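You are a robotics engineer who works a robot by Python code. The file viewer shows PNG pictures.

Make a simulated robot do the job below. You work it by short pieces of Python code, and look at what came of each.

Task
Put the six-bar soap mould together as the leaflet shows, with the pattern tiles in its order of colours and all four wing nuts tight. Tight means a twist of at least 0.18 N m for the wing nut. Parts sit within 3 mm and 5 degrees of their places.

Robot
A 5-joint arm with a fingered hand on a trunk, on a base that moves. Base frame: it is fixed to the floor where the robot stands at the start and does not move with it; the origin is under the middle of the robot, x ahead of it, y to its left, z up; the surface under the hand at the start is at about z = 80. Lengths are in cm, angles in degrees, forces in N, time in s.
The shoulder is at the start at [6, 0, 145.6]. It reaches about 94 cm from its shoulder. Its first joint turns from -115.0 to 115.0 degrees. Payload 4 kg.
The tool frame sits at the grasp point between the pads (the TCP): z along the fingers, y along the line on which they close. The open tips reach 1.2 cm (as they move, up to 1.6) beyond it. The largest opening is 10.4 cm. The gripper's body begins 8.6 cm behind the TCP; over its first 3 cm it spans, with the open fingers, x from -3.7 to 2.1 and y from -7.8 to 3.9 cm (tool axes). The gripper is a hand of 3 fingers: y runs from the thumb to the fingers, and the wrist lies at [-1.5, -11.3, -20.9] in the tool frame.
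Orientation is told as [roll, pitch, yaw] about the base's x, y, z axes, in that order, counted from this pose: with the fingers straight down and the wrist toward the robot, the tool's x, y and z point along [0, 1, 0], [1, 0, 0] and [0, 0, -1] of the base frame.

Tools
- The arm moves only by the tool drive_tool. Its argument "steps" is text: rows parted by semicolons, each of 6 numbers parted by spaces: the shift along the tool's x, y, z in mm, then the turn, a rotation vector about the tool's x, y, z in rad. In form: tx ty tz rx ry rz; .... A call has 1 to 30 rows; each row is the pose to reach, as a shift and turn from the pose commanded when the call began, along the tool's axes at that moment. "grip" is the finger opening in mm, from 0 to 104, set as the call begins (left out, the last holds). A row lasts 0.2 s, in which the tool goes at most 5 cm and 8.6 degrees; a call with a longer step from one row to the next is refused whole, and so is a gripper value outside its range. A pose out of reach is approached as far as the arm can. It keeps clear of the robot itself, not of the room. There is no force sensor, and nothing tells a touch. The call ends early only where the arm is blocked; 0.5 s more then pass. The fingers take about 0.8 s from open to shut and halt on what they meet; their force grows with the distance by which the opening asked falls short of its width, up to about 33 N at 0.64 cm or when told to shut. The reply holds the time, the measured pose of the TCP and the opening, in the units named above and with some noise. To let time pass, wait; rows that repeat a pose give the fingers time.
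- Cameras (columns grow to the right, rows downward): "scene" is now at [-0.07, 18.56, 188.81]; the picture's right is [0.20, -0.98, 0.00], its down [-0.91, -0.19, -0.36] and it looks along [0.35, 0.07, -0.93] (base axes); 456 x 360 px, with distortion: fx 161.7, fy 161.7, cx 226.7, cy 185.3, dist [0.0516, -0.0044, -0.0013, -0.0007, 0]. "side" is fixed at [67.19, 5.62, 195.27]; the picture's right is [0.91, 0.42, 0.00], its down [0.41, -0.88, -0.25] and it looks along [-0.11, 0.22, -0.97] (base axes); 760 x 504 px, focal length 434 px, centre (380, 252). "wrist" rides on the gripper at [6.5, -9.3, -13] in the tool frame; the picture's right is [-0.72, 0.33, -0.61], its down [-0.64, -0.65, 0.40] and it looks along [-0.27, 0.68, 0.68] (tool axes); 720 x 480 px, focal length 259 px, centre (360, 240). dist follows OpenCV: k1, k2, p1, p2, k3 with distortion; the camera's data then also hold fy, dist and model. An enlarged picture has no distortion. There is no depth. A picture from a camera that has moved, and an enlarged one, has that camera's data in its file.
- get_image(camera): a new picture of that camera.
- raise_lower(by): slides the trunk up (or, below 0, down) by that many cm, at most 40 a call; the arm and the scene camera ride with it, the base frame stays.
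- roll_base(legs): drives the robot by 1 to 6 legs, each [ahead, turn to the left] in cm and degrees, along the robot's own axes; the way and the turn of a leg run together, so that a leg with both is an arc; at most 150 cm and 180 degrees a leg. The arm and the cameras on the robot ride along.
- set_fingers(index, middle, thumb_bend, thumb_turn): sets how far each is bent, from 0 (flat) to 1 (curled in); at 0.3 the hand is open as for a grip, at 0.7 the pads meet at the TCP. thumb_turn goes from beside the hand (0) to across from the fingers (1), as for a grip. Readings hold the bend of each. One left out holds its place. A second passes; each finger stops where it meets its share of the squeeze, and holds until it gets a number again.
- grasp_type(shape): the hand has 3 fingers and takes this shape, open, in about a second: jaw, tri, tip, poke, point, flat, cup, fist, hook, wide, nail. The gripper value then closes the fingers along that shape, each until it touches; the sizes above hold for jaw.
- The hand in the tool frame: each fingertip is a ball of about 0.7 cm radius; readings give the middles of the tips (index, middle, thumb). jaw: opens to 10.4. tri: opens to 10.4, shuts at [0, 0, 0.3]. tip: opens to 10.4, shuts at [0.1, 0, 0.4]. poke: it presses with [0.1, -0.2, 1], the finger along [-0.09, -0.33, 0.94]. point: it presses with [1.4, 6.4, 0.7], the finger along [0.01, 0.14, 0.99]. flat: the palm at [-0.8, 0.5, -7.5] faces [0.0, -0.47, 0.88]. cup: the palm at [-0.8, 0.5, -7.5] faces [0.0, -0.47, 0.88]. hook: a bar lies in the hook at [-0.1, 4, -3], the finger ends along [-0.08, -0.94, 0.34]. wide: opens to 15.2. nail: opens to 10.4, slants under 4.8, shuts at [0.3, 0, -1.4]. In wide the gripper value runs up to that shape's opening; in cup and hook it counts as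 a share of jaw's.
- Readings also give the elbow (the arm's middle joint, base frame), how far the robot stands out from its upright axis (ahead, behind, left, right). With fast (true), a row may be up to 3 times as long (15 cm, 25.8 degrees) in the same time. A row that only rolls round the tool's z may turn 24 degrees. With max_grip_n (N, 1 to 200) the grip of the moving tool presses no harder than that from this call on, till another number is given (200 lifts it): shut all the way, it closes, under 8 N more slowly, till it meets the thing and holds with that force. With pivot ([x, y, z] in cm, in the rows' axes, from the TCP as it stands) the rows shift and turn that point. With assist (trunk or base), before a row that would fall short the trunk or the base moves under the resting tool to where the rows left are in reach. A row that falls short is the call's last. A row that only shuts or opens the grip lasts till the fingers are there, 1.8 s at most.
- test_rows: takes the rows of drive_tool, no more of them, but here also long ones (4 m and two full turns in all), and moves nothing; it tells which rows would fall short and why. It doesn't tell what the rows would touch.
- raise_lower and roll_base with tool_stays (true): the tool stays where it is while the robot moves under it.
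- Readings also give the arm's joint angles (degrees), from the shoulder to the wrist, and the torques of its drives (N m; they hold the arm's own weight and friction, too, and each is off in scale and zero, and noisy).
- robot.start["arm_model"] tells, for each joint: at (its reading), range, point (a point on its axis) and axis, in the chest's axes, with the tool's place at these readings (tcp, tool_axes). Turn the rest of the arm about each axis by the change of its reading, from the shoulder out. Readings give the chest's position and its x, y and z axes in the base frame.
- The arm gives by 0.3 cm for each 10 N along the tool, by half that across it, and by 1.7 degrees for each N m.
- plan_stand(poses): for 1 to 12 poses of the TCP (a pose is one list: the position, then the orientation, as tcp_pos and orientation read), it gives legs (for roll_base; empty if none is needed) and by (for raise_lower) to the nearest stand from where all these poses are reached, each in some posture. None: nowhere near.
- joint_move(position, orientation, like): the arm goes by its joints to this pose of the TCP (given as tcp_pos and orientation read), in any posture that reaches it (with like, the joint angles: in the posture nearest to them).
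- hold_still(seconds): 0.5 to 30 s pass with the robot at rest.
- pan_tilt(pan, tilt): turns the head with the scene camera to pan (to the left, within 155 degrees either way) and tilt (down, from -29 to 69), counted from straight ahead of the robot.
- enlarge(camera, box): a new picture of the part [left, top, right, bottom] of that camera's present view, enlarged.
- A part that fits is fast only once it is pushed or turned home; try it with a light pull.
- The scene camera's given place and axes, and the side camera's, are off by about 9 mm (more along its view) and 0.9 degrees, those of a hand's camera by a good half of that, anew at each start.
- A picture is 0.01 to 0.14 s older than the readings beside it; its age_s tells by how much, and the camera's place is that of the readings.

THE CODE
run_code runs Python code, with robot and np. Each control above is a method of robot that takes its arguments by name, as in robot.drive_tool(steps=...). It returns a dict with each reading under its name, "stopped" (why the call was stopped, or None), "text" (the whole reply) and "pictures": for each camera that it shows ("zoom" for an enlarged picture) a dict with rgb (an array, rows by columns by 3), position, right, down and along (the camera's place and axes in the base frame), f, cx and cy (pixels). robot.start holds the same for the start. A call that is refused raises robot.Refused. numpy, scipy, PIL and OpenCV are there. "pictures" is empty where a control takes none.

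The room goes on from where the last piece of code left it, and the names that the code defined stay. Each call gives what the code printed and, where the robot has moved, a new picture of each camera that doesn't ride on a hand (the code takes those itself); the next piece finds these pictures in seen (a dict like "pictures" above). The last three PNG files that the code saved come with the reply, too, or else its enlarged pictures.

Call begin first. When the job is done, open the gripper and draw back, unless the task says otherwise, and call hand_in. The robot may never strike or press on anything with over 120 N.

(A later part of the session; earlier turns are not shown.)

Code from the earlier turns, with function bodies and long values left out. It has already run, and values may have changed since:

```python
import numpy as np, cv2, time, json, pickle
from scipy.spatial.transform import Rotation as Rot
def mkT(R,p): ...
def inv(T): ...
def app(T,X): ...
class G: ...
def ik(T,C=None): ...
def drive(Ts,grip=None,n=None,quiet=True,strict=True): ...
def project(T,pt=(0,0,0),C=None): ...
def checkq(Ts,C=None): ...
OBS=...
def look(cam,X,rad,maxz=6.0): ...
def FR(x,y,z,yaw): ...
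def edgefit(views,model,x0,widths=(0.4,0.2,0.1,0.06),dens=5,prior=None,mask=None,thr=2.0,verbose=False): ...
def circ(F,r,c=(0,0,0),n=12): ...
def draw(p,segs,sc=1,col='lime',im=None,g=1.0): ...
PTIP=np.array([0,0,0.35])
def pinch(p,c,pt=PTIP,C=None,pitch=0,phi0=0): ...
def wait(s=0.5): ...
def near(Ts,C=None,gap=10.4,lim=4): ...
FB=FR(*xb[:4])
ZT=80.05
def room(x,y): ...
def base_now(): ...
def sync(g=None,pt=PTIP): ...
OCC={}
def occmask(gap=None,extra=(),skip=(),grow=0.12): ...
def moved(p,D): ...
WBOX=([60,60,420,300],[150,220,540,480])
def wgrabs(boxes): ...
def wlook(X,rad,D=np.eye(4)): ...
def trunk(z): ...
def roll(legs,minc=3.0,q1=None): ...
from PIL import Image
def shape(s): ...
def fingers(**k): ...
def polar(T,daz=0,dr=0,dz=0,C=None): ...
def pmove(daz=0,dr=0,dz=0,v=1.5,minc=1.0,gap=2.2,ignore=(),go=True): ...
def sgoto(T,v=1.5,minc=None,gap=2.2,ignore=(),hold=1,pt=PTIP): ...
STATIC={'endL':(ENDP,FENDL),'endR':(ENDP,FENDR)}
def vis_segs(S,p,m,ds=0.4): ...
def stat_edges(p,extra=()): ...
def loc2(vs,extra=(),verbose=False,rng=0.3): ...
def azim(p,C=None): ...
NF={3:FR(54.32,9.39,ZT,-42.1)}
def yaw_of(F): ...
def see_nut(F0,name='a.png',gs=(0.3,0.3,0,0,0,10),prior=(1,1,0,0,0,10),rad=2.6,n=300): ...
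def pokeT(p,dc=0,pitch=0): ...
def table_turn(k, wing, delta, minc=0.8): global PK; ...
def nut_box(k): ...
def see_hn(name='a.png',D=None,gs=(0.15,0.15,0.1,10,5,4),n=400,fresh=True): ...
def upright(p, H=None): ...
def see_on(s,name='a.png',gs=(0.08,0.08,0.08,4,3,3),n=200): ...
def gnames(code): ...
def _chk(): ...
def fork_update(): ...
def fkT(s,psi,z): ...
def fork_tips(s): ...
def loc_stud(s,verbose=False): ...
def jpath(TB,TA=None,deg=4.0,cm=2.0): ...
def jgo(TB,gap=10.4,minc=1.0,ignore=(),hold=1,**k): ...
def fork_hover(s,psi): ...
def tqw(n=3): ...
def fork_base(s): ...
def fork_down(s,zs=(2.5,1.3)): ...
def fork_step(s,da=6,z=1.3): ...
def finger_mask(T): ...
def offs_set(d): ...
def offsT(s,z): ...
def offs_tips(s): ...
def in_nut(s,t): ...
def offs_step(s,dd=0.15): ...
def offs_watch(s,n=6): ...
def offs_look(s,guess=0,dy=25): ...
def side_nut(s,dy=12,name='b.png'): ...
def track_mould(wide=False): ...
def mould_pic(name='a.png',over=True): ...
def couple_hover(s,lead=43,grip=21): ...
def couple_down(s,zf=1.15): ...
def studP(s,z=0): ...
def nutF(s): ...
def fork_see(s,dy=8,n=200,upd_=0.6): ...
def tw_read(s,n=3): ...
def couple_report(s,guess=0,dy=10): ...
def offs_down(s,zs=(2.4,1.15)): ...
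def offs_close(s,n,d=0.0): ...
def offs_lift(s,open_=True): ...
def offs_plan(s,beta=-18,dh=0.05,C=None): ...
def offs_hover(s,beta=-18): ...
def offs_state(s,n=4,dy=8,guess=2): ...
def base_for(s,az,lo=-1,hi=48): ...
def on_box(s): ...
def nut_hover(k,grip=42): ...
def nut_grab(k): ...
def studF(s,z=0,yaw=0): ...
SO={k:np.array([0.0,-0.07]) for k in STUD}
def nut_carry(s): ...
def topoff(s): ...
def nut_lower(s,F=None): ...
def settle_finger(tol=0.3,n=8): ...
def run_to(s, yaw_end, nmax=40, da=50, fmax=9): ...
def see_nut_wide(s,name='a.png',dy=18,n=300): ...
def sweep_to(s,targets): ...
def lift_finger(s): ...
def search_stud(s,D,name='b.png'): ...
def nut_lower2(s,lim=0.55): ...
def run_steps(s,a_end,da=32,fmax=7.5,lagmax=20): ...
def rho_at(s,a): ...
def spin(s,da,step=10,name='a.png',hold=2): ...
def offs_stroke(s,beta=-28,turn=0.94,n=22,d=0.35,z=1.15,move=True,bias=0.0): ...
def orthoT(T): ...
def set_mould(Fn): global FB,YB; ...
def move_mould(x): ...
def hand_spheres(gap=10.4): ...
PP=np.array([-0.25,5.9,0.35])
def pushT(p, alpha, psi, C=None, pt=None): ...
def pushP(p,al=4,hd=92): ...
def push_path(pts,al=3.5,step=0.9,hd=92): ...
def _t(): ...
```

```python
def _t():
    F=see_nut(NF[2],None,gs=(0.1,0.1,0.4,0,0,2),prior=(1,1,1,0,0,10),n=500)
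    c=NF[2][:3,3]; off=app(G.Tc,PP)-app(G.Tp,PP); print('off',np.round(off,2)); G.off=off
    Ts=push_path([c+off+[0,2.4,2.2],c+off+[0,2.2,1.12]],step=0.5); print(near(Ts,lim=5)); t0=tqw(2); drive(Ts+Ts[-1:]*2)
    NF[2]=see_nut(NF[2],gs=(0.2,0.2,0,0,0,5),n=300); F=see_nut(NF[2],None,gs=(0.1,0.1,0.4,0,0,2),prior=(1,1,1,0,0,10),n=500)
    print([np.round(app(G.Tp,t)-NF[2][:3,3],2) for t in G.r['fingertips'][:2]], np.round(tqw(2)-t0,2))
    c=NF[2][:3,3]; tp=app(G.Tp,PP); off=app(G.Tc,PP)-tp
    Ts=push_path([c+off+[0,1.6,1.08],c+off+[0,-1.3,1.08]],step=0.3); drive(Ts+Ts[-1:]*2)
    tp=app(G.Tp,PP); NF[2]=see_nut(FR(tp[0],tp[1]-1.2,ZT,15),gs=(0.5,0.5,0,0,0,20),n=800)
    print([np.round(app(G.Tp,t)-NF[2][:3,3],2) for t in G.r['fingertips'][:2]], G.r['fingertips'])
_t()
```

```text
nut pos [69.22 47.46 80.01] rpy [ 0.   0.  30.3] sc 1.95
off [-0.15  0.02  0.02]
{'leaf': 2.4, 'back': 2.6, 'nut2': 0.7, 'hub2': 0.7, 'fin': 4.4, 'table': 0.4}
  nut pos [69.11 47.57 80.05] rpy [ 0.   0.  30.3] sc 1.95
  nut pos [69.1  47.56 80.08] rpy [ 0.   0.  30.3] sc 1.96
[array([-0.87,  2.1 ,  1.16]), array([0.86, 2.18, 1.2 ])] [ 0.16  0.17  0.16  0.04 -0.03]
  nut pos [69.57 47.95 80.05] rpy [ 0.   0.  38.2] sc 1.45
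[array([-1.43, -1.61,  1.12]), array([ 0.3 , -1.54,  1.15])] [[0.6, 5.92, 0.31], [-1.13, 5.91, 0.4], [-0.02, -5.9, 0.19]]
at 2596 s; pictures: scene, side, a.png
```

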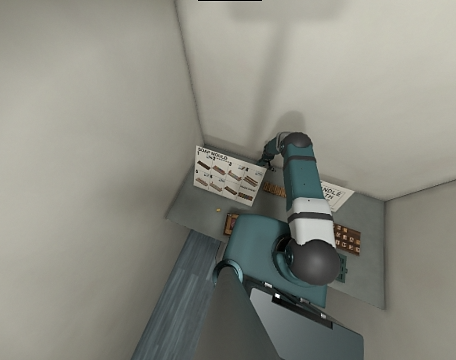

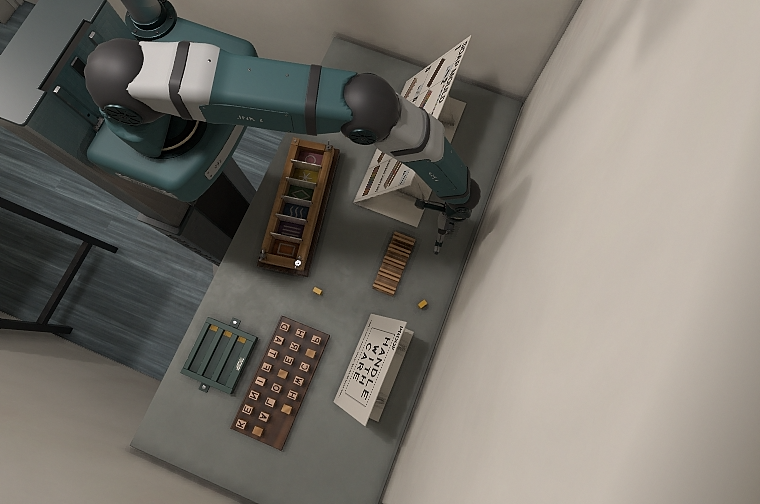

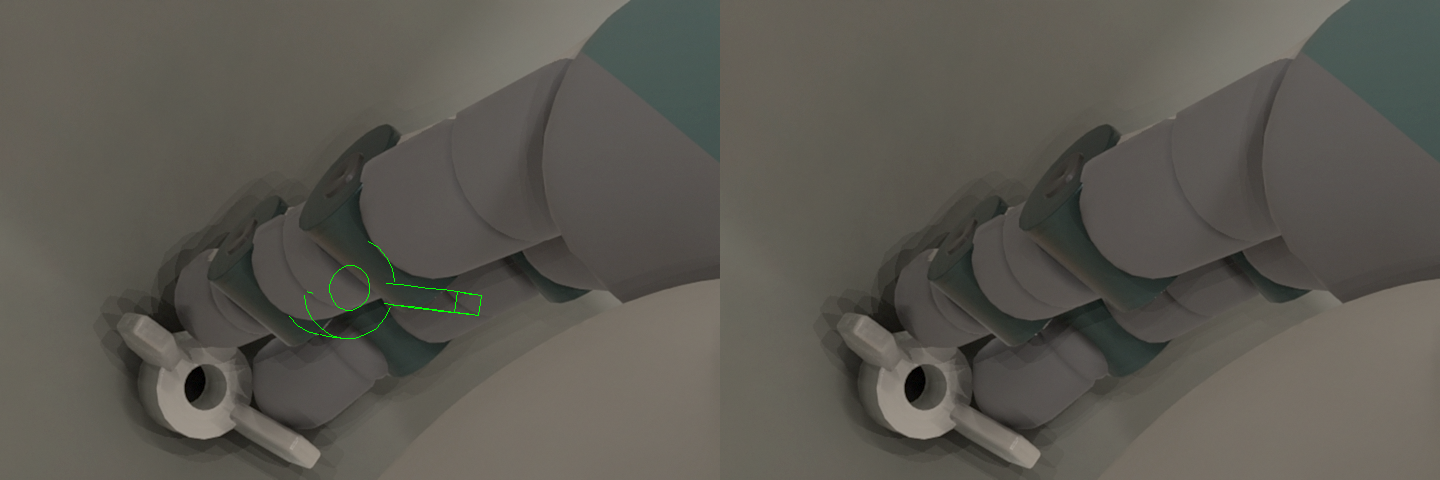

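```python
def see_pushed(yaw=10):
    wgrabs(WBOX[:1]); tp=app(G.Tp,PP); NF[2]=see_nut(FR(tp[0],tp[1]-1.15,ZT,yaw),gs=(0.4,0.4,0,0,0,18),n=700); nut_box(2)
    print([np.round(app(G.Tp,t)-NF[2][:3,3],2) for t in G.r['fingertips'][:2]], G.r['fingertips'][:2])
def _t():
    see_pushed()
    for y in (42.3,38.4):
        if G.score<1.7: break
        off=app(G.Tc,PP)-app(G.Tp,PP); Ts=push_path([np.array([69.0,y,ZT+1.12])+off],step=0.35); print(near(Ts,lim=4)); drive(Ts+Ts[-1:]*2); see_pushed(yaw_of(NF[2]))
_t()
```

```text
nut pos [68.98 45.34 80.05] rpy [0.  0.  9.5] sc 1.89
[array([-0.84,  1.  ,  1.12]), array([0.89, 1.07, 1.15])] [[0.6, 5.92, 0.31], [-1.13, 5.91, 0.4]]
{'leaf': 3.7, 'back': 3.0, 'nut2': -0.9, 'hub2': -0.6, 'table': 0.2}
  nut pos [69.02 41.2  80.05] rpy [ 0.   0.  11.4] sc 1.93
[array([-0.83,  1.04,  1.02]), array([0.9 , 1.11, 1.06])] [[0.6, 5.92, 0.31], [-1.13, 5.91, 0.4]]
{'back': 3.3, 'nut2': -0.9, 'hub2': -0.6, 'table': 0.2}
  nut pos [68.98 37.25 80.05] rpy [0. 0. 9.] sc 1.92
[array([-0.79,  1.01,  1.01]), array([0.94, 1.08, 1.05])] [[0.6, 5.92, 0.31], [-1.13, 5.91, 0.4]]
at 2602 s; pictures: scene, side, a.png
```

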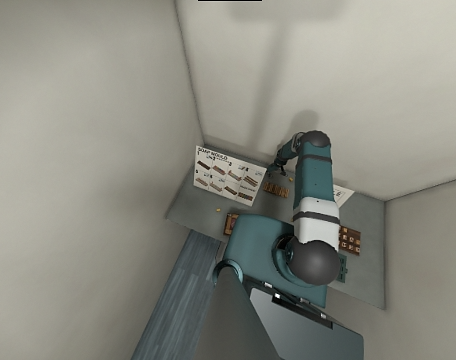

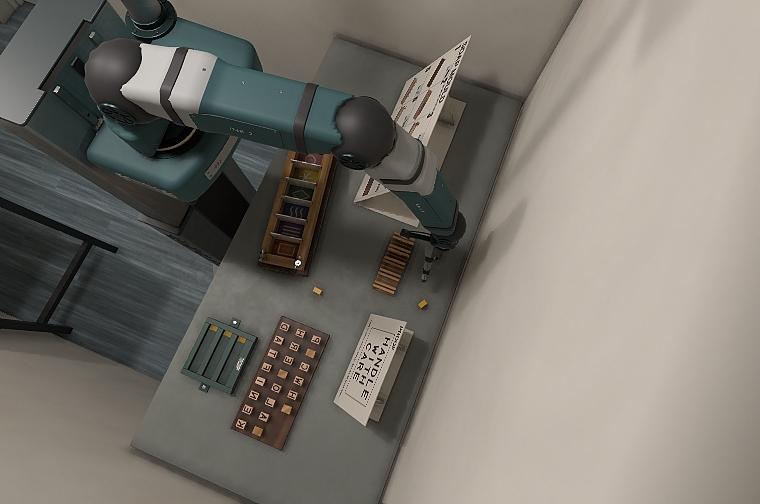

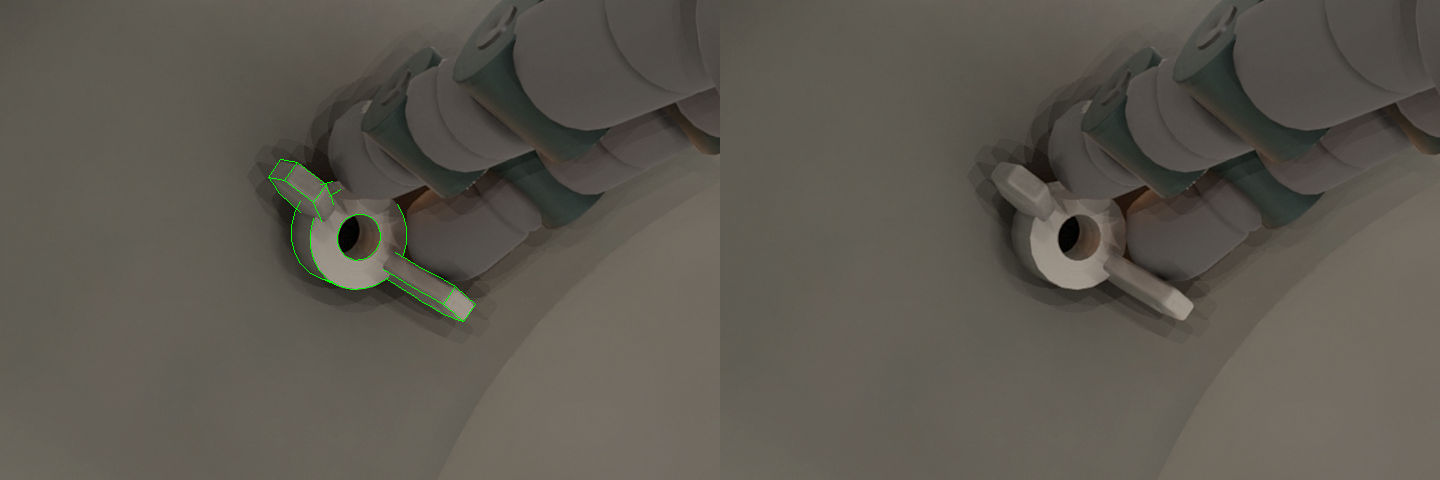

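```python
def _t():
    sh=G.shape; G.shape='tip'
    try:
        for dy in (0,-2,-4):
            c=NF[2][:3,3]+[0,dy,0]
            print(dy,azim(c),[near([pinch(c+[0,0,z],yaw_of(NF[2]))],gap=4.2,lim=5) for z in (1.3,3.6,8)])
    finally: G.shape=sh
_t()
```

```text
0 12.497203866502403 [{'leaf': 2.9, 'back': 3.7, 'rack': 2.3, 'nut2': 0.4, 'hub2': 1.4, 'table': 0.6}, {'leaf': 1.8, 'back': 3.7, 'rack': 3.0, 'nut2': 1.4, 'hub2': 2.8, 'table': 2.9}, {'leaf': -0.3, 'back': 3.7}]
-2 10.332509458762102 [{'leaf': 3.4, 'back': 3.9, 'rack': 2.2, 'nut2': 1.1, 'hub2': 1.4, 'table': 0.6}, {'leaf': 2.5, 'back': 3.9, 'rack': 2.9, 'nut2': 1.8, 'hub2': 2.7, 'table': 2.9}, {'leaf': 0.9, 'back': 3.9}]
-4 8.137591896175955 [{'leaf': 4.3, 'back': 4.0, 'rack': 2.1, 'nut2': 2.9, 'hub2': 2.6, 'table': 0.6}, {'leaf': 3.5, 'back': 4.0, 'rack': 2.8, 'nut2': 3.3, 'hub2': 3.6, 'table': 2.9}, {'leaf': 2.4, 'back': 4.0}]
at 2602 s; pictures: none, as the robot has not moved
```

```python
def _t():
    for y in (35.2,32.0):
        if G.score<1.7: break
        off=app(G.Tc,PP)-app(G.Tp,PP); Ts=push_path([np.array([68.8,y,ZT+1.12])+off],step=0.35); print(near(Ts,lim=5)); drive(Ts+Ts[-1:]*2); see_pushed(yaw_of(NF[2]))
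    p=app(G.Tc,PP); Ts=push_path([p+[0,1.0,0.1],p+[0,1.3,2.5],p+[-2,0,7]],step=0.7); print(near(Ts,lim=5)); drive(Ts+Ts[-1:]*2)
    NF[2]=see_nut(NF[2],gs=(0.4,0.4,0,0,0,8),n=500); nut_box(2)
_t()
```

```text
{'back': 3.6, 'rack': 4.0, 'nut2': -0.9, 'hub2': -0.5, 'table': 0.3}
  nut pos [68.79 34.39 80.05] rpy [0.  0.  1.5] sc 1.94
[array([-0.89,  0.86,  1.28]), array([0.84, 0.93, 1.33])] [[0.6, 5.92, 0.31], [-1.13, 5.91, 0.4]]
{'back': 4.0, 'rack': 3.9, 'nut2': -0.9, 'hub2': -0.5, 'table': 0.2}
  nut pos [68.94 30.92 80.05] rpy [ 0.   0.  -7.1] sc 1.95
[array([-0.88,  0.97,  1.12]), array([0.79, 1.17, 1.02])] [[0.54, 5.73, 0.28], [-1.13, 5.91, 0.4]]
{'back': 4.1, 'rack': 3.9, 'nut2': 0.5, 'hub2': -0.0, 'table': 0.2}
  nut pos [68.87 30.95 80.05] rpy [ 0.   0.  -7.3] sc 1.94
at 2610 s; pictures: scene, side, a.png
```

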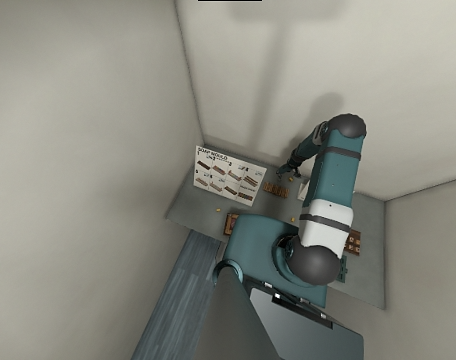

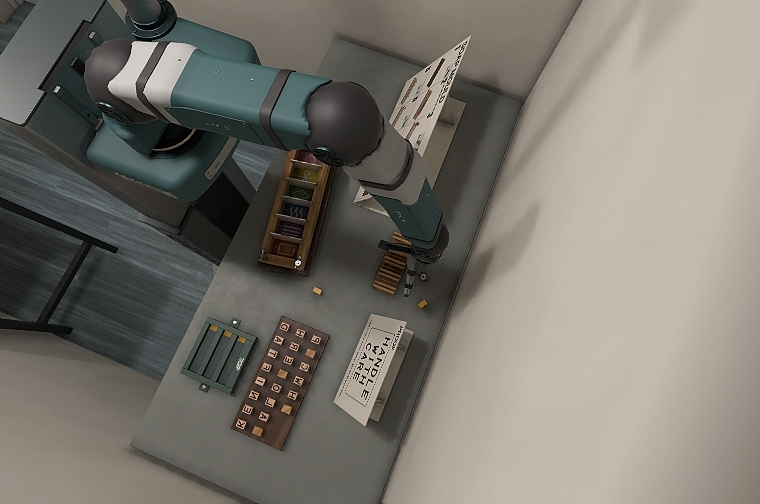

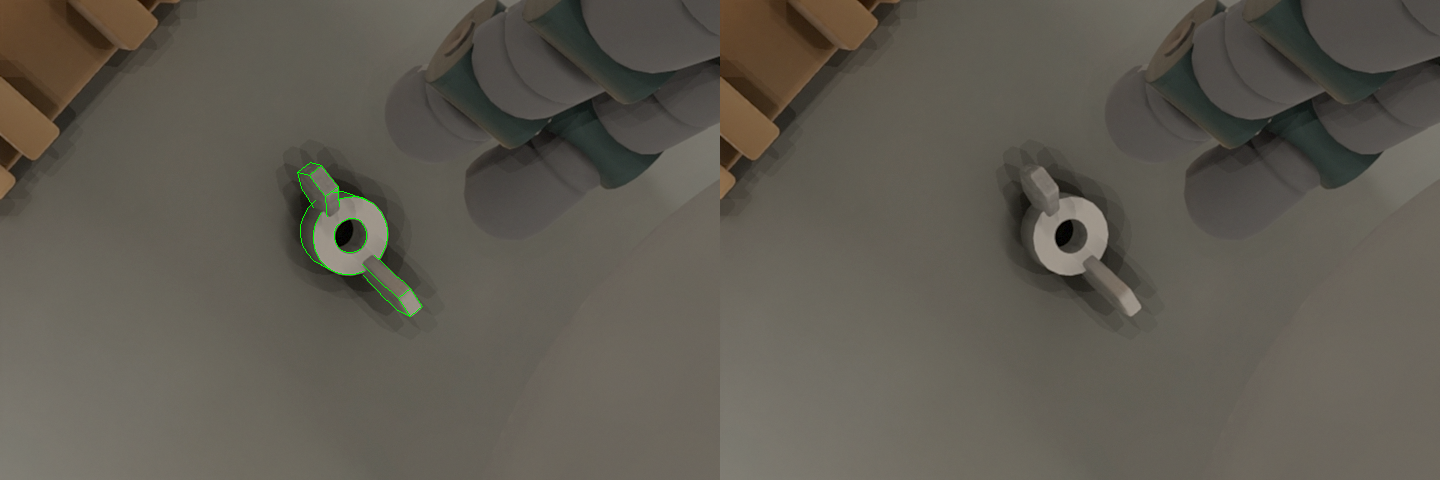

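```python
def _t():
    c=NF[2][:3,3]
    shape('poke'); wait(1.5); print(G.r['fingertips'])
    T=pokeT(c+[-3,-2,8]); Ts=jpath(T); print(near(Ts,gap=0.5,lim=6))
    jgo(T,gap=0.5,minc=2.0,deg=4,cm=2)
    jgo(pokeT(c+[0.3,-1.2,4.8]),gap=0.5,minc=1.5,hold=2); sync(pt=np.array(G.r['fingertips'][0]))
    NF[2]=see_nut(NF[2],gs=(0.5,0.5,0,0,0,6),n=600); nut_box(2); print(azim(c))
    table_turn(2,yaw_of(NF[2]),20); nut_box(2)
_t()
```

```text
[[0.14, -0.04, 0.33], [-0.85, -0.28, -4.73], [0.63, -0.31, -4.19]]
{'leaf': 5.6, 'rack': 5.3, 'nut2': 5.4}
jgo {}
jgo {'nut2': 2.4, 'hub2': 3.3}
  nut pos [68.76 30.91 80.05] rpy [ 0.   0.  -7.6] sc 1.90
5.604941809477287
{'nut2': 0.0, 'hub2': 0.5, 'table': 0.6}
  nut pos [68.94 31.46 80.05] rpy [ 0.   0.  19.1] sc 1.91
at 2625 s; pictures: scene, side, a.png
```

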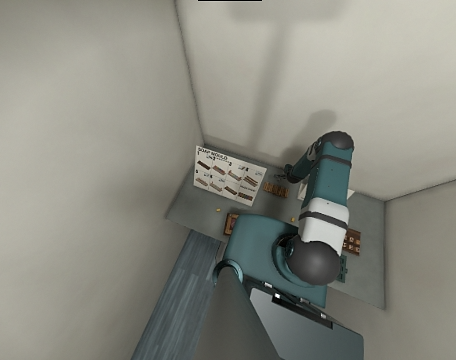

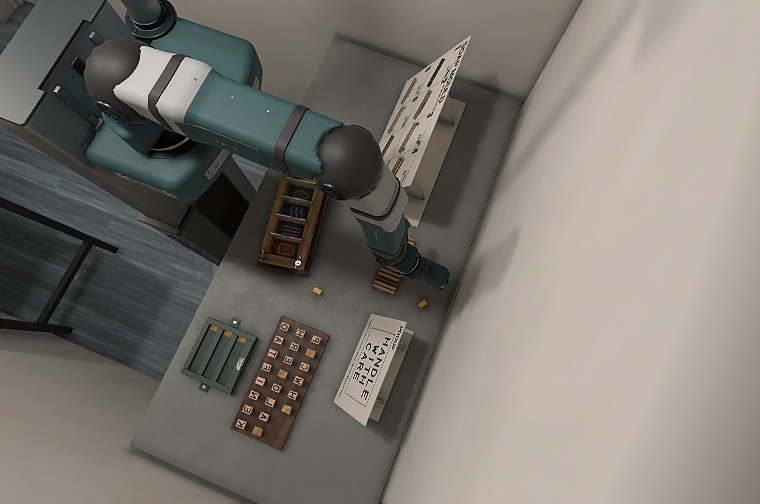

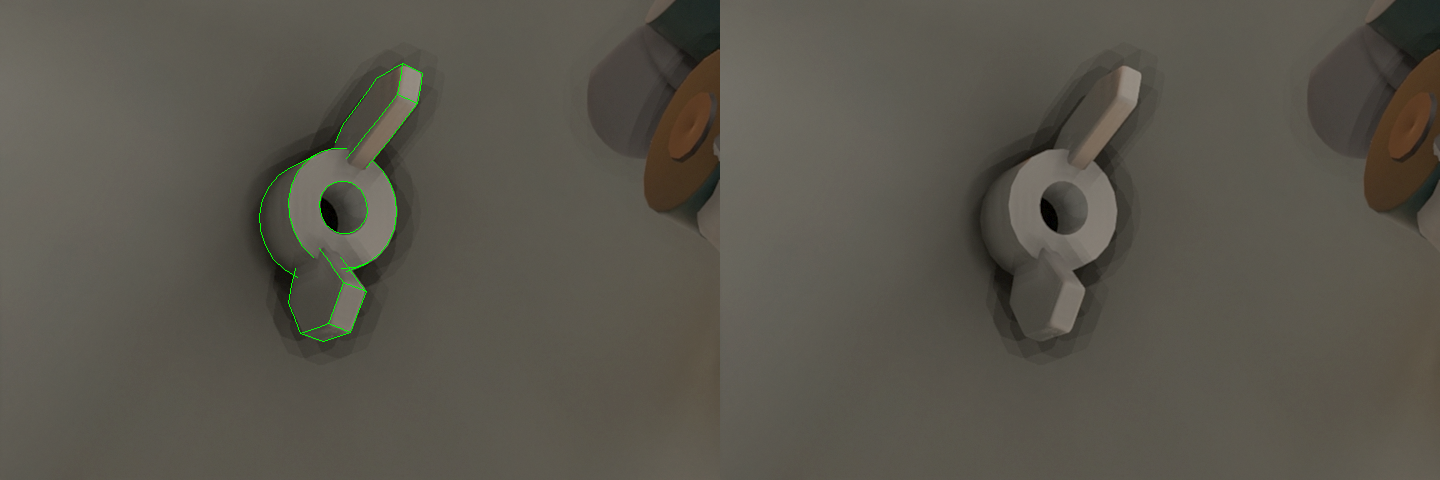

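```python
def _t():
    pmove(dr=-5,daz=-2,minc=1.5,gap=0.5)
    sh=G.shape; G.shape='jaw'; print(near([polar(project(G.Tc,PTIP),0,0,5)],gap=10.4,lim=6)); G.shape=sh
    nut_hover(2)
_t()
```

```text
pmove {'back': 3.6, 'rack': 3.1, 'nut2': 2.5, 'hub2': 3.2, 'table': 3.9}
{'back': 5.1}
pmove {'rack': 3.3, 'nut2': 3.3}
[[-0.03, 2.82, 0.43], [-0.92, -0.42, -4.75], [-0.03, -2.88, 0.29]]
jgo {'rack': 2.7, 'nut2': 1.4, 'hub2': 2.7, 'table': 2.8}
  nut pos [69.07 31.3  80.04] rpy [ 0.   0.  18.8] sc 1.96
  tips [[2.76, 0.07, 3.48], [-2.94, 0.07, 3.61]] yaw 0.0
  nut pos [68.93 31.39 80.02] rpy [ 0.   0.  18.7] sc 1.92
  tips [[2.95, 0.14, 3.02], [-2.76, 0.13, 3.15]] yaw 0.1
  nut pos [68.99 31.37 80.01] rpy [ 0.   0.  18.7] sc 1.95
  tips [[2.85, 0.01, 3.01], [-2.85, 0.02, 3.13]] yaw -0.1
{'rack': 2.0, 'nut2': 0.4, 'hub2': 1.4, 'table': 0.5}
at 2636 s; pictures: scene, side, a.png
```

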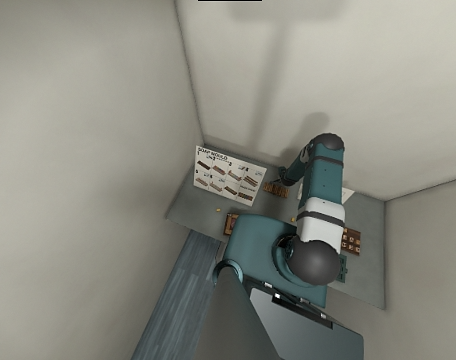

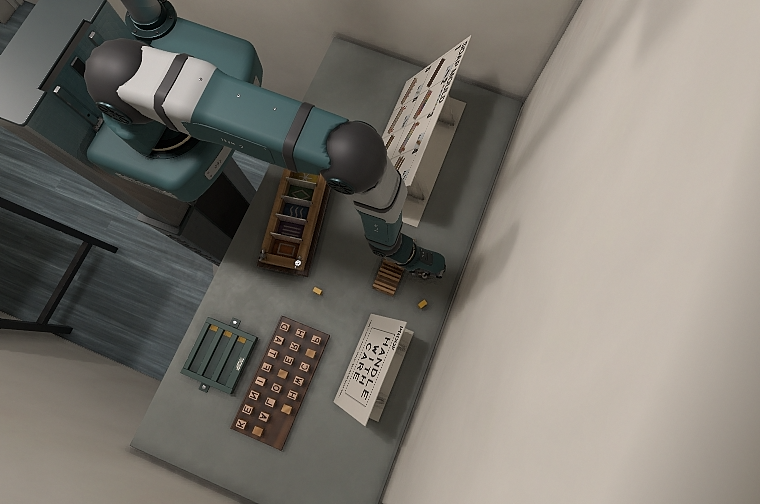

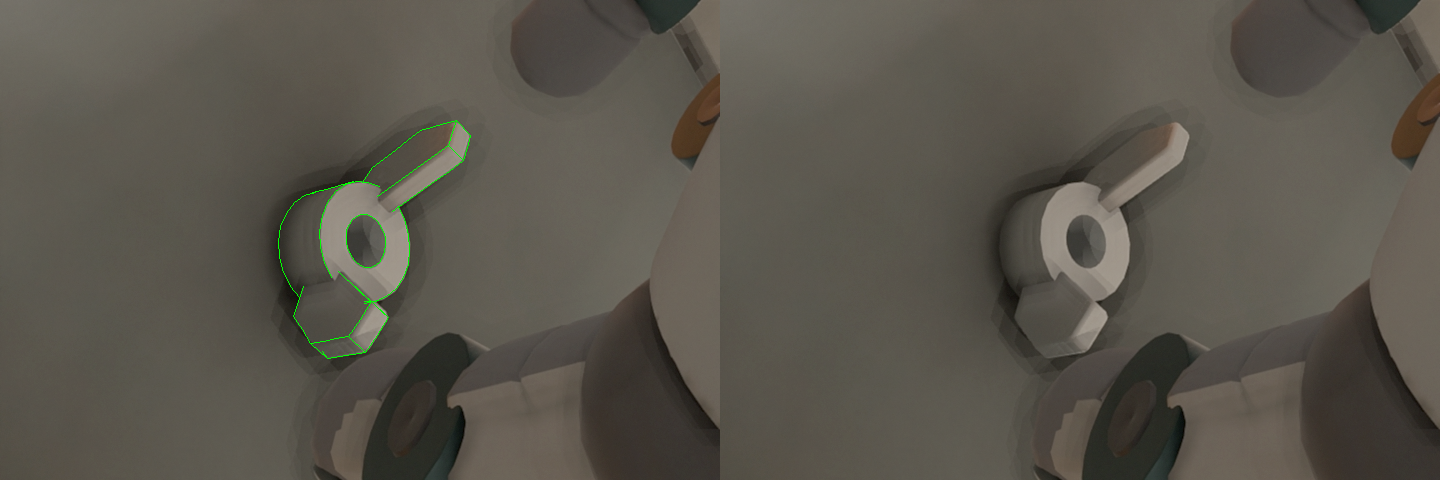

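```python
nut_grab(2)
```

```text
nut pos [68.97 31.38 80.03] rpy [ 0.   0.  18.7] sc 1.94
  tips [[2.87, 0.01, 2.99], [-2.83, 0.01, 3.11]] yaw 0.0
  nut pos [68.83 31.26 80.01] rpy [ 0.   0.  18.6] sc 1.97
  tips [[2.86, -0.05, 1.25], [-2.84, -0.06, 1.38]] yaw 0.1
  nut pos [68.85 31.26 80.  ] rpy [ 0.   0.  18.7] sc 1.98
  tips [[2.86, -0.05, 1.28], [-2.84, -0.05, 1.41]] yaw 0.0
  nut pos [68.95 31.37 80.02] rpy [ 0.   0.  19.1] sc 1.98
  tips [[2.66, 0.12, 1.4], [-3.04, 0.15, 1.53]] yaw -0.3
  nut pos [68.97 31.31 80.02] rpy [ 0.   0.  18.8] sc 1.92
  tips [[2.87, 0.1, 1.2], [-2.83, 0.11, 1.33]] yaw -0.1
  nut pos [68.95 31.43 80.01] rpy [ 0.   0.  18.6] sc 1.98
  tips [[2.85, -0.11, 1.25], [-2.85, -0.11, 1.37]] yaw 0.0
  nut pos [69.02 31.33 80.03] rpy [ 0.   0.  18.9] sc 1.97
  tips [[2.87, -0.03, 1.34], [-2.83, -0.02, 1.47]] yaw -0.1
Traceback (most recent call last):
  File "code373", line 1, in <module>
    nut_grab(2)
    ~~~~~~~~^^^
  File "code302", line 5, in nut_grab
    if not ok: raise Stop('not centred')
               ^^^^^^^^^^^^^^^^^^^^^^^^^
Stop: not centred
at 2641 s; pictures: scene, side, a.png
```

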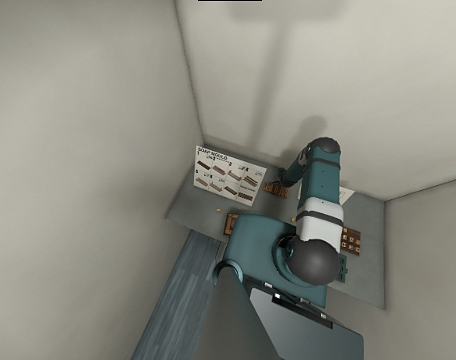

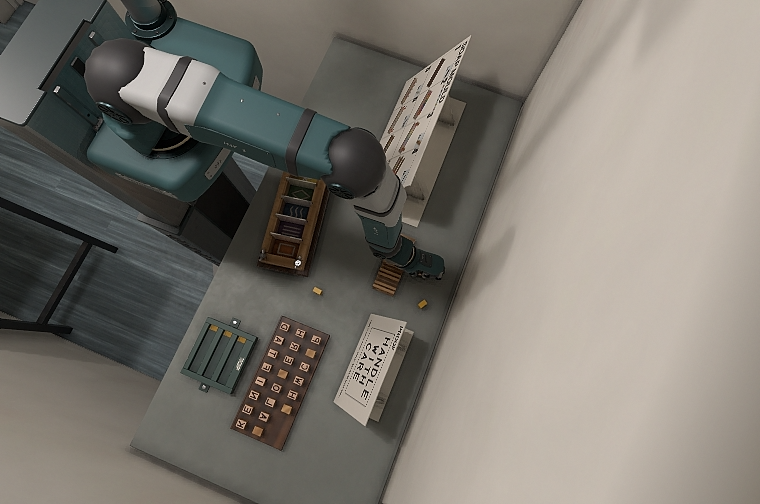

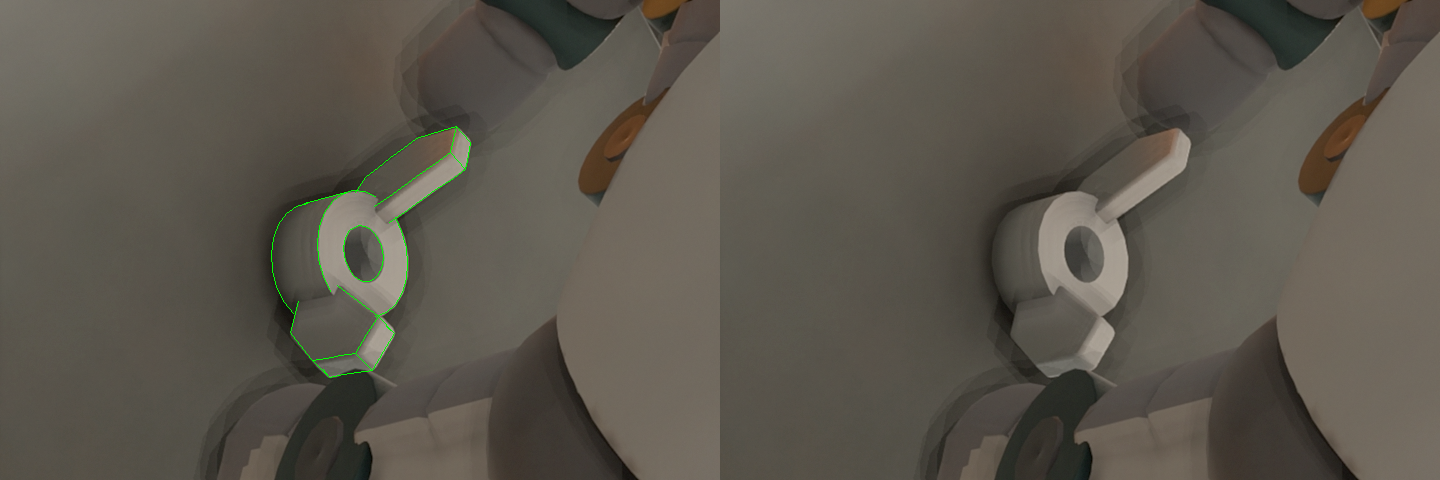

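```python
nut_grab(2)
```

```text
nut pos [69.   31.34 80.06] rpy [ 0.   0.  18.8] sc 1.96
  tips [[2.89, -0.05, 1.32], [-2.81, -0.04, 1.44]] yaw -0.1
closed pt [69.04 31.26 81.43] err [-0.04 -0.06  0.17] [-0.1  -0.04 -0.07] gap 2.92 tq [ -1.4  -13.87  -2.23  -0.44   0.07] tips [ 0.01  2.19  0.45 -0.88 -0.35 -5.46 -0.03 -2.29  0.31]
  in hand pos [68.94 31.35 80.14] rpy [-0.9  2.1 18.1] tips [[2.27, -0.02, 1.29], [-2.21, -0.1, 1.25]] sc 1.96
pmove {'rack': 2.4, 'table': 0.6}
  in hand pos [68.82 31.34 82.15] rpy [-0.6  2.1 18.2] tips [[2.25, -0.01, 1.32], [-2.23, -0.08, 1.29]] sc 1.94
at 2645 s; pictures: scene, side, a.png
```

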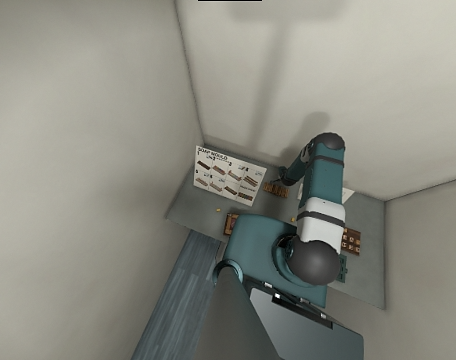

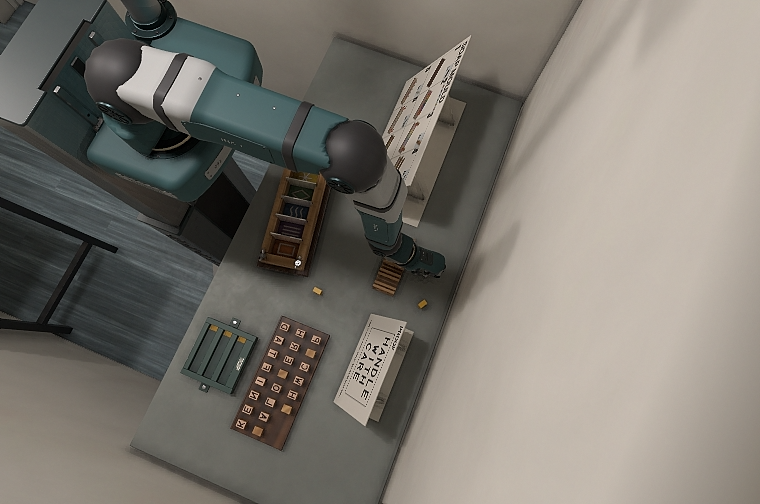

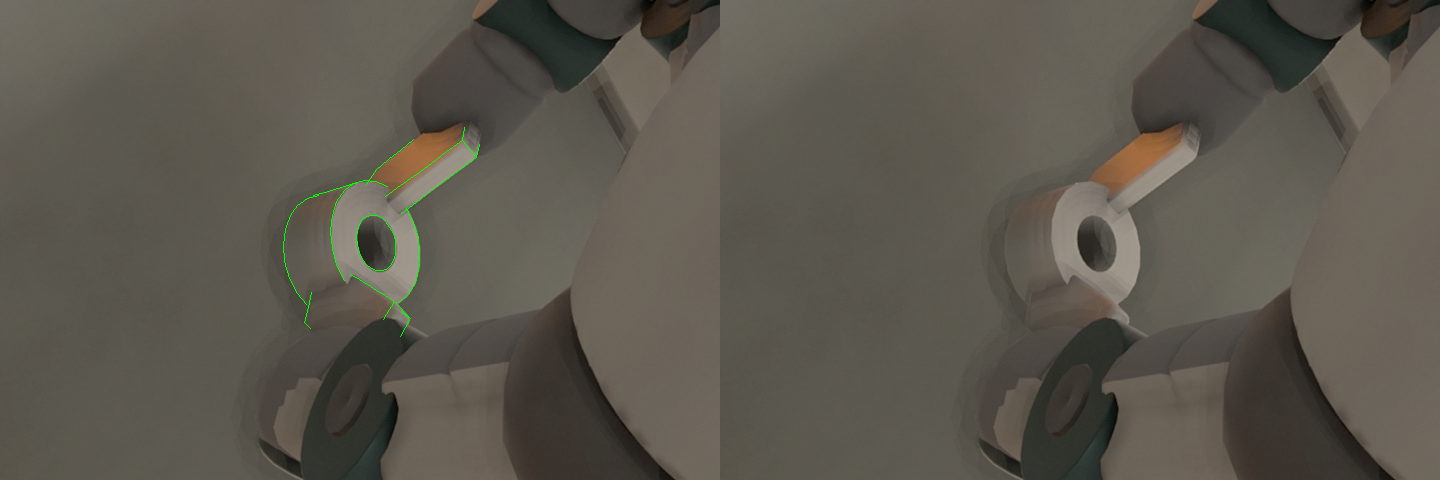

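```python
def _t():
    pmove(dz=4,daz=-3,v=1.0,minc=1.5,gap=3.3)
    pmove(dz=11,dr=-16,daz=-3,v=2.0,minc=3,gap=3.3); p=app(G.Tc,PTIP); print(p)
    x,y,h=base_now(); u,v=room(x,y); roll([[-8-u,0]])
    x,y,h=base_now(); roll([[0,93.4-h]]); x,y,h=base_now(); print(room(x,y),h)
    see_hn()
_t()
```

```text
pmove {'rack': 3.2, 'table': 1.6}
pmove {}
[53.36 26.07 98.26]
legs [[-21.5, 0.0]] margins {'right': 29.0, 'left': 28.8, 'table': 4.0, 't2': 19.1, 'leg': 25.4} q1 5 arm {}
base [-8.81 23.87  4.2 ]
legs [[0.0, 89.2]] margins {'right': 28.8, 'left': 29.3, 'table': 11.6, 't2': 19.6, 'leg': 30.5} q1 5 arm {}
base [-9.04 24.06 96.7 ]
(np.float64(-7.5971766961932), np.float64(24.553779876972484)) 96.7
  in hand pos [-11.03  65.19  96.92] rpy [ -0.6   2.  104.6] tips [[2.12, 0.09, 1.47], [-2.36, 0.03, 1.45]] sc 1.70
at 2658 s; pictures: scene, side, a.png
```

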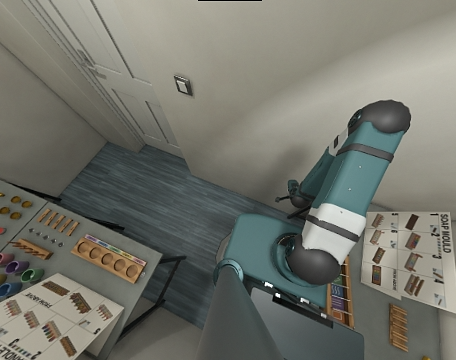

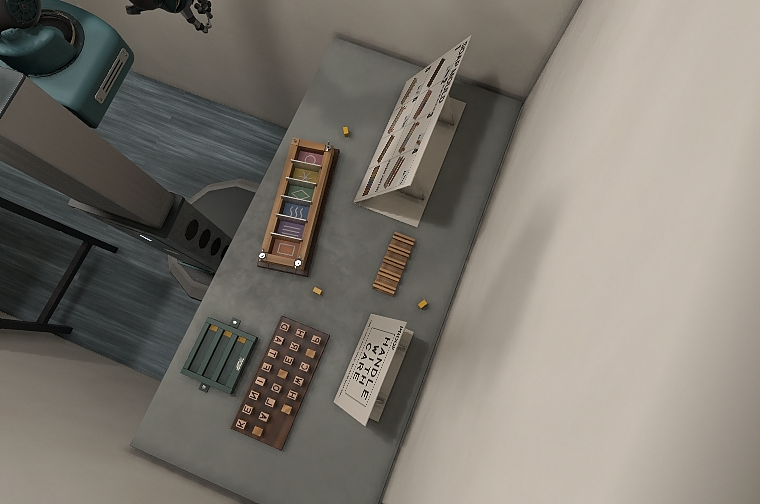

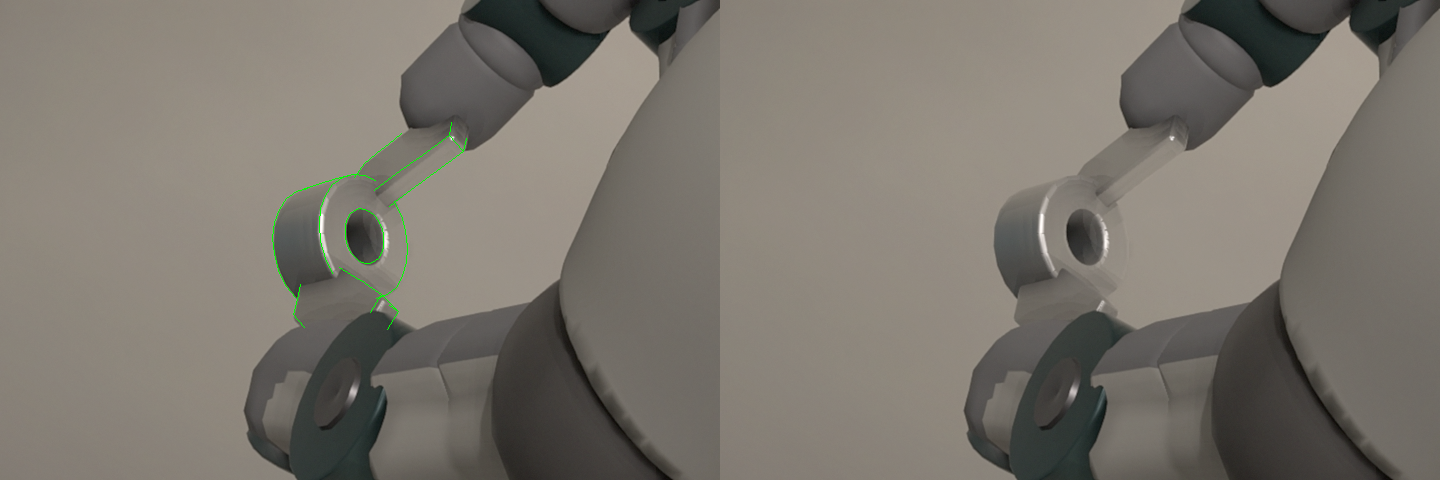

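```python
def _t():
    s='NL'; p=app(G.Tc,PTIP); az=azim(p); print(az)
    pmove(daz=8-az,dr=-3,v=2.5,minc=3,gap=3.3)
    x,y,h=base_now(); roll([[0,93.4-h]]); print(base_now())
    d=base_for(s,4.0); print(d); roll([[d,0]]); trunk(140); print(azim(studP(s)),base_now())
    track_mould(True); see_hn(); G.H0=G.H.copy()
    T=upright(studP(s,3.2)); print(np.round(ik(T,G.C)),near([T],gap=3.3,lim=5))
_t()
```

```text
92.51292367112528
pmove {}
legs [[0.0, -3.3]] margins {'right': 29.0, 'left': 29.1, 'table': 10.7, 't2': 19.4, 'leg': 30.8} q1 89 arm {}
base [-8.81 24.22 93.6 ]
[-8.81 24.22 93.6 ]
17.370479633740725
legs [[17.4, 0.0]] margins {'right': 29.1, 'left': 11.6, 'table': 11.5, 't2': 19.7, 'leg': 15.6} q1 90 arm {}
base [-9.99 41.66 93.6 ]
3.497610422688828 [-9.99 41.66 93.6 ]
n 2192 med 0.0193 inl 0.79
  mould vs start [[0.43, -0.68, 0.0], [0.0, 0.0, -0.43]]
  in hand pos [21.82 50.17 96.75] rpy [-1.2  2.  16.9] tips [[2.19, 0.04, 1.38], [-2.3, -0.03, 1.36]] sc 1.84
[ 91.  76. 134. -70. -15.] {'studNL': 2.5, 'endL': 4.2, 'barN': 4.1}
at 2672 s; pictures: scene, side, a.png
```

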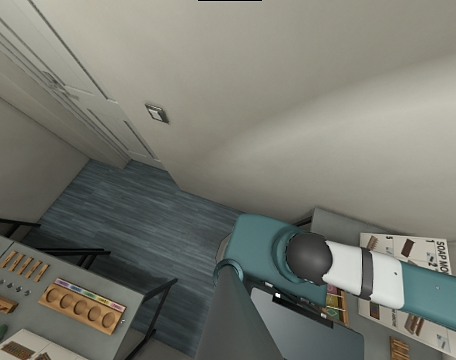

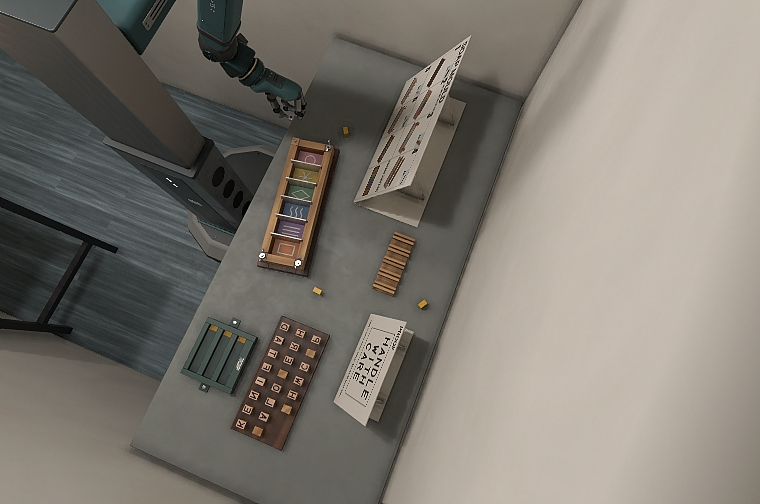

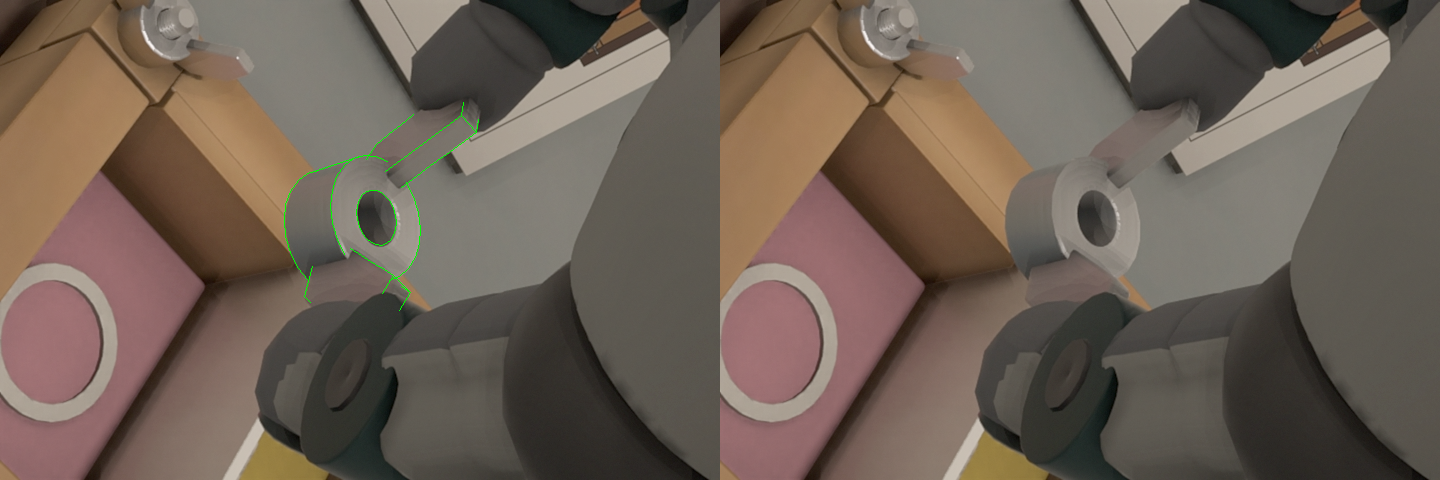

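```python
def _t():
    s='NL'; print(SO[s])
    jgo(upright(studP(s,3.2)),gap=3.3,minc=1.0,deg=3,cm=1.5,hold=2); sync()
    D=loc_stud(s,True); print(np.round(D[:3,3],2))
    ims=[np.array(draw(moved(G.vs[0],D),stat_edges(moved(G.vs[0],D)),g=0.7)),search_stud(s,D)]
    Image.fromarray(np.hstack(ims)).save('b.png')
    see_on(s)
_t()
```

```text
[-0.01 -0.02]
jgo {'studNL': 2.5}
n 335 med 0.011 inl 0.89
[ 0.48  0.15 -0.23]
NL stud offset [-0.15  0.07] 140.0
  in hand pos [20.97 49.63 90.26] rpy [ 0.3 -0.  13.8] tips [[2.21, 0.02, 1.35], [-2.27, -0.04, 1.31]] sc 1.90
   rel [0.04 0.09 3.25] tilt [-0.  -0.3] yaw 13.8 tool z 4.61
at 2673 s; pictures: scene, side, b.png, a.png
```

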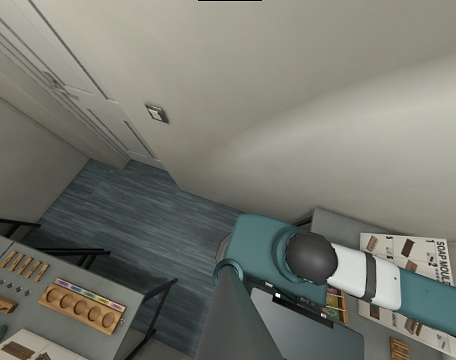

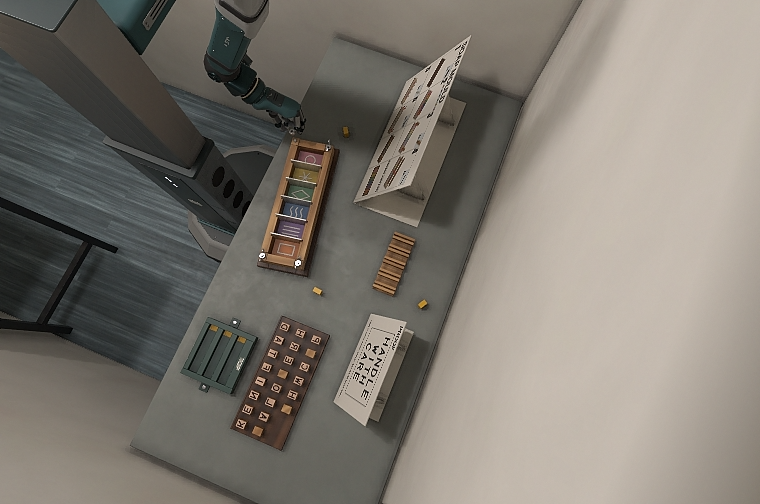

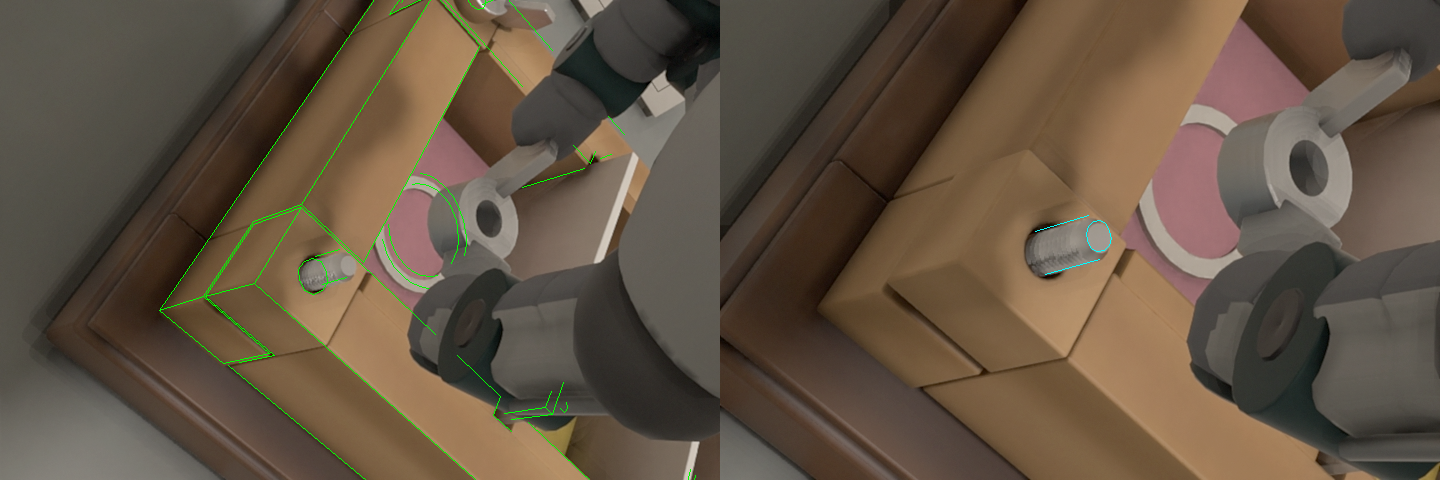

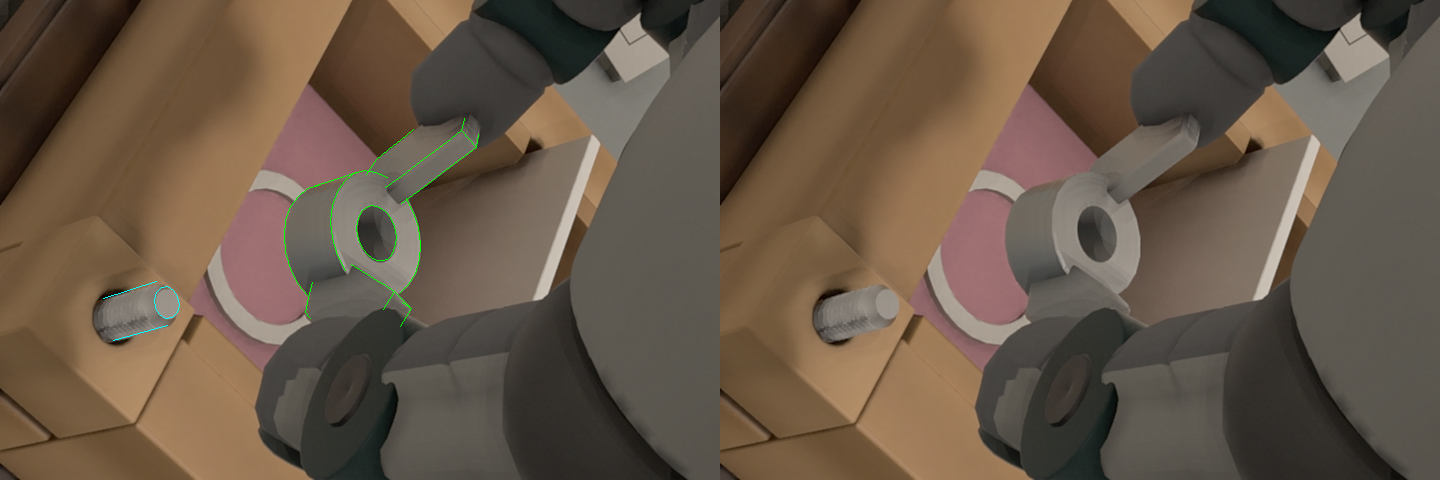

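```python
def _t():
    s='NL'; wgrabs(WBOX[:1])
    vs=[wlook(app(FB,[-2.8,15.8,3]),5.5),wlook(app(FB,[0,9.8,2.5]),7),wlook(app(FB,[2.5,15.8,3]),5)]
    keep=STATIC.pop('barN')
    try: D=loc2(vs,(),True,0.5)
    finally: STATIC['barN']=keep
    print(np.round(D[:3,3],2))
    P,F=keep; ws=[moved(w,D) for w in vs]
    Fr=inv(FB)@F; piv=FB@FR(Fr[0,3],-16.8,2,0)
    def mv(x): return piv@mkT(Rot.from_rotvec([x[0]/33.6,0,-x[1]/33.6]).as_matrix(),np.array([0,x[2],0]))@inv(piv)
    mk=occmask(skip=[j for j in OCC if j.startswith('barN')]); ms=P.mask(F)
    S={id(p):vis_segs([(app(F,a),app(F,b)) for a,b in P.E],p,lambda p,X,uv: mk(p,X,uv)&ms(p,X,uv)) for p in ws}
    x=edgefit(ws,lambda x,p:[(app(mv(x),a),app(mv(x),b)) for a,b in S[id(p)]],np.zeros(3),widths=(0.25,0.12,0.06),dens=5,prior=(0.5,0.5,0.5),verbose=True); print('lift, sideways, lengthwise',np.round(x,3))
    G.barN0=(P,F); G.barNx=mv(x)
    STATIC['barN']=(P,orthoT(mv(x)@F))
    Image.fromarray(np.hstack([np.array(draw(w,stat_edges(w),g=0.7)) for w in ws[:2]])).save('b.png')
    D2=loc_stud(s,True); print(np.round(D2[:3,3],2)); SO[s]=np.array([0,0.]); Image.fromarray(search_stud(s,D2)).save('c.png')
_t()
```

```text
n 381 med 0.0107 inl 0.94
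[-0.28 -0.23  0.39]
n 321 med 0.0114 inl 0.95
lift, sideways, lengthwise [0.31 0.02 0.2 ]
n 420 med 0.0097 inl 0.96
[-0.16 -0.16  0.31]
NL stud offset [0.04 0.04] 140.0
at 2673 s; pictures: b.png, c.png
```

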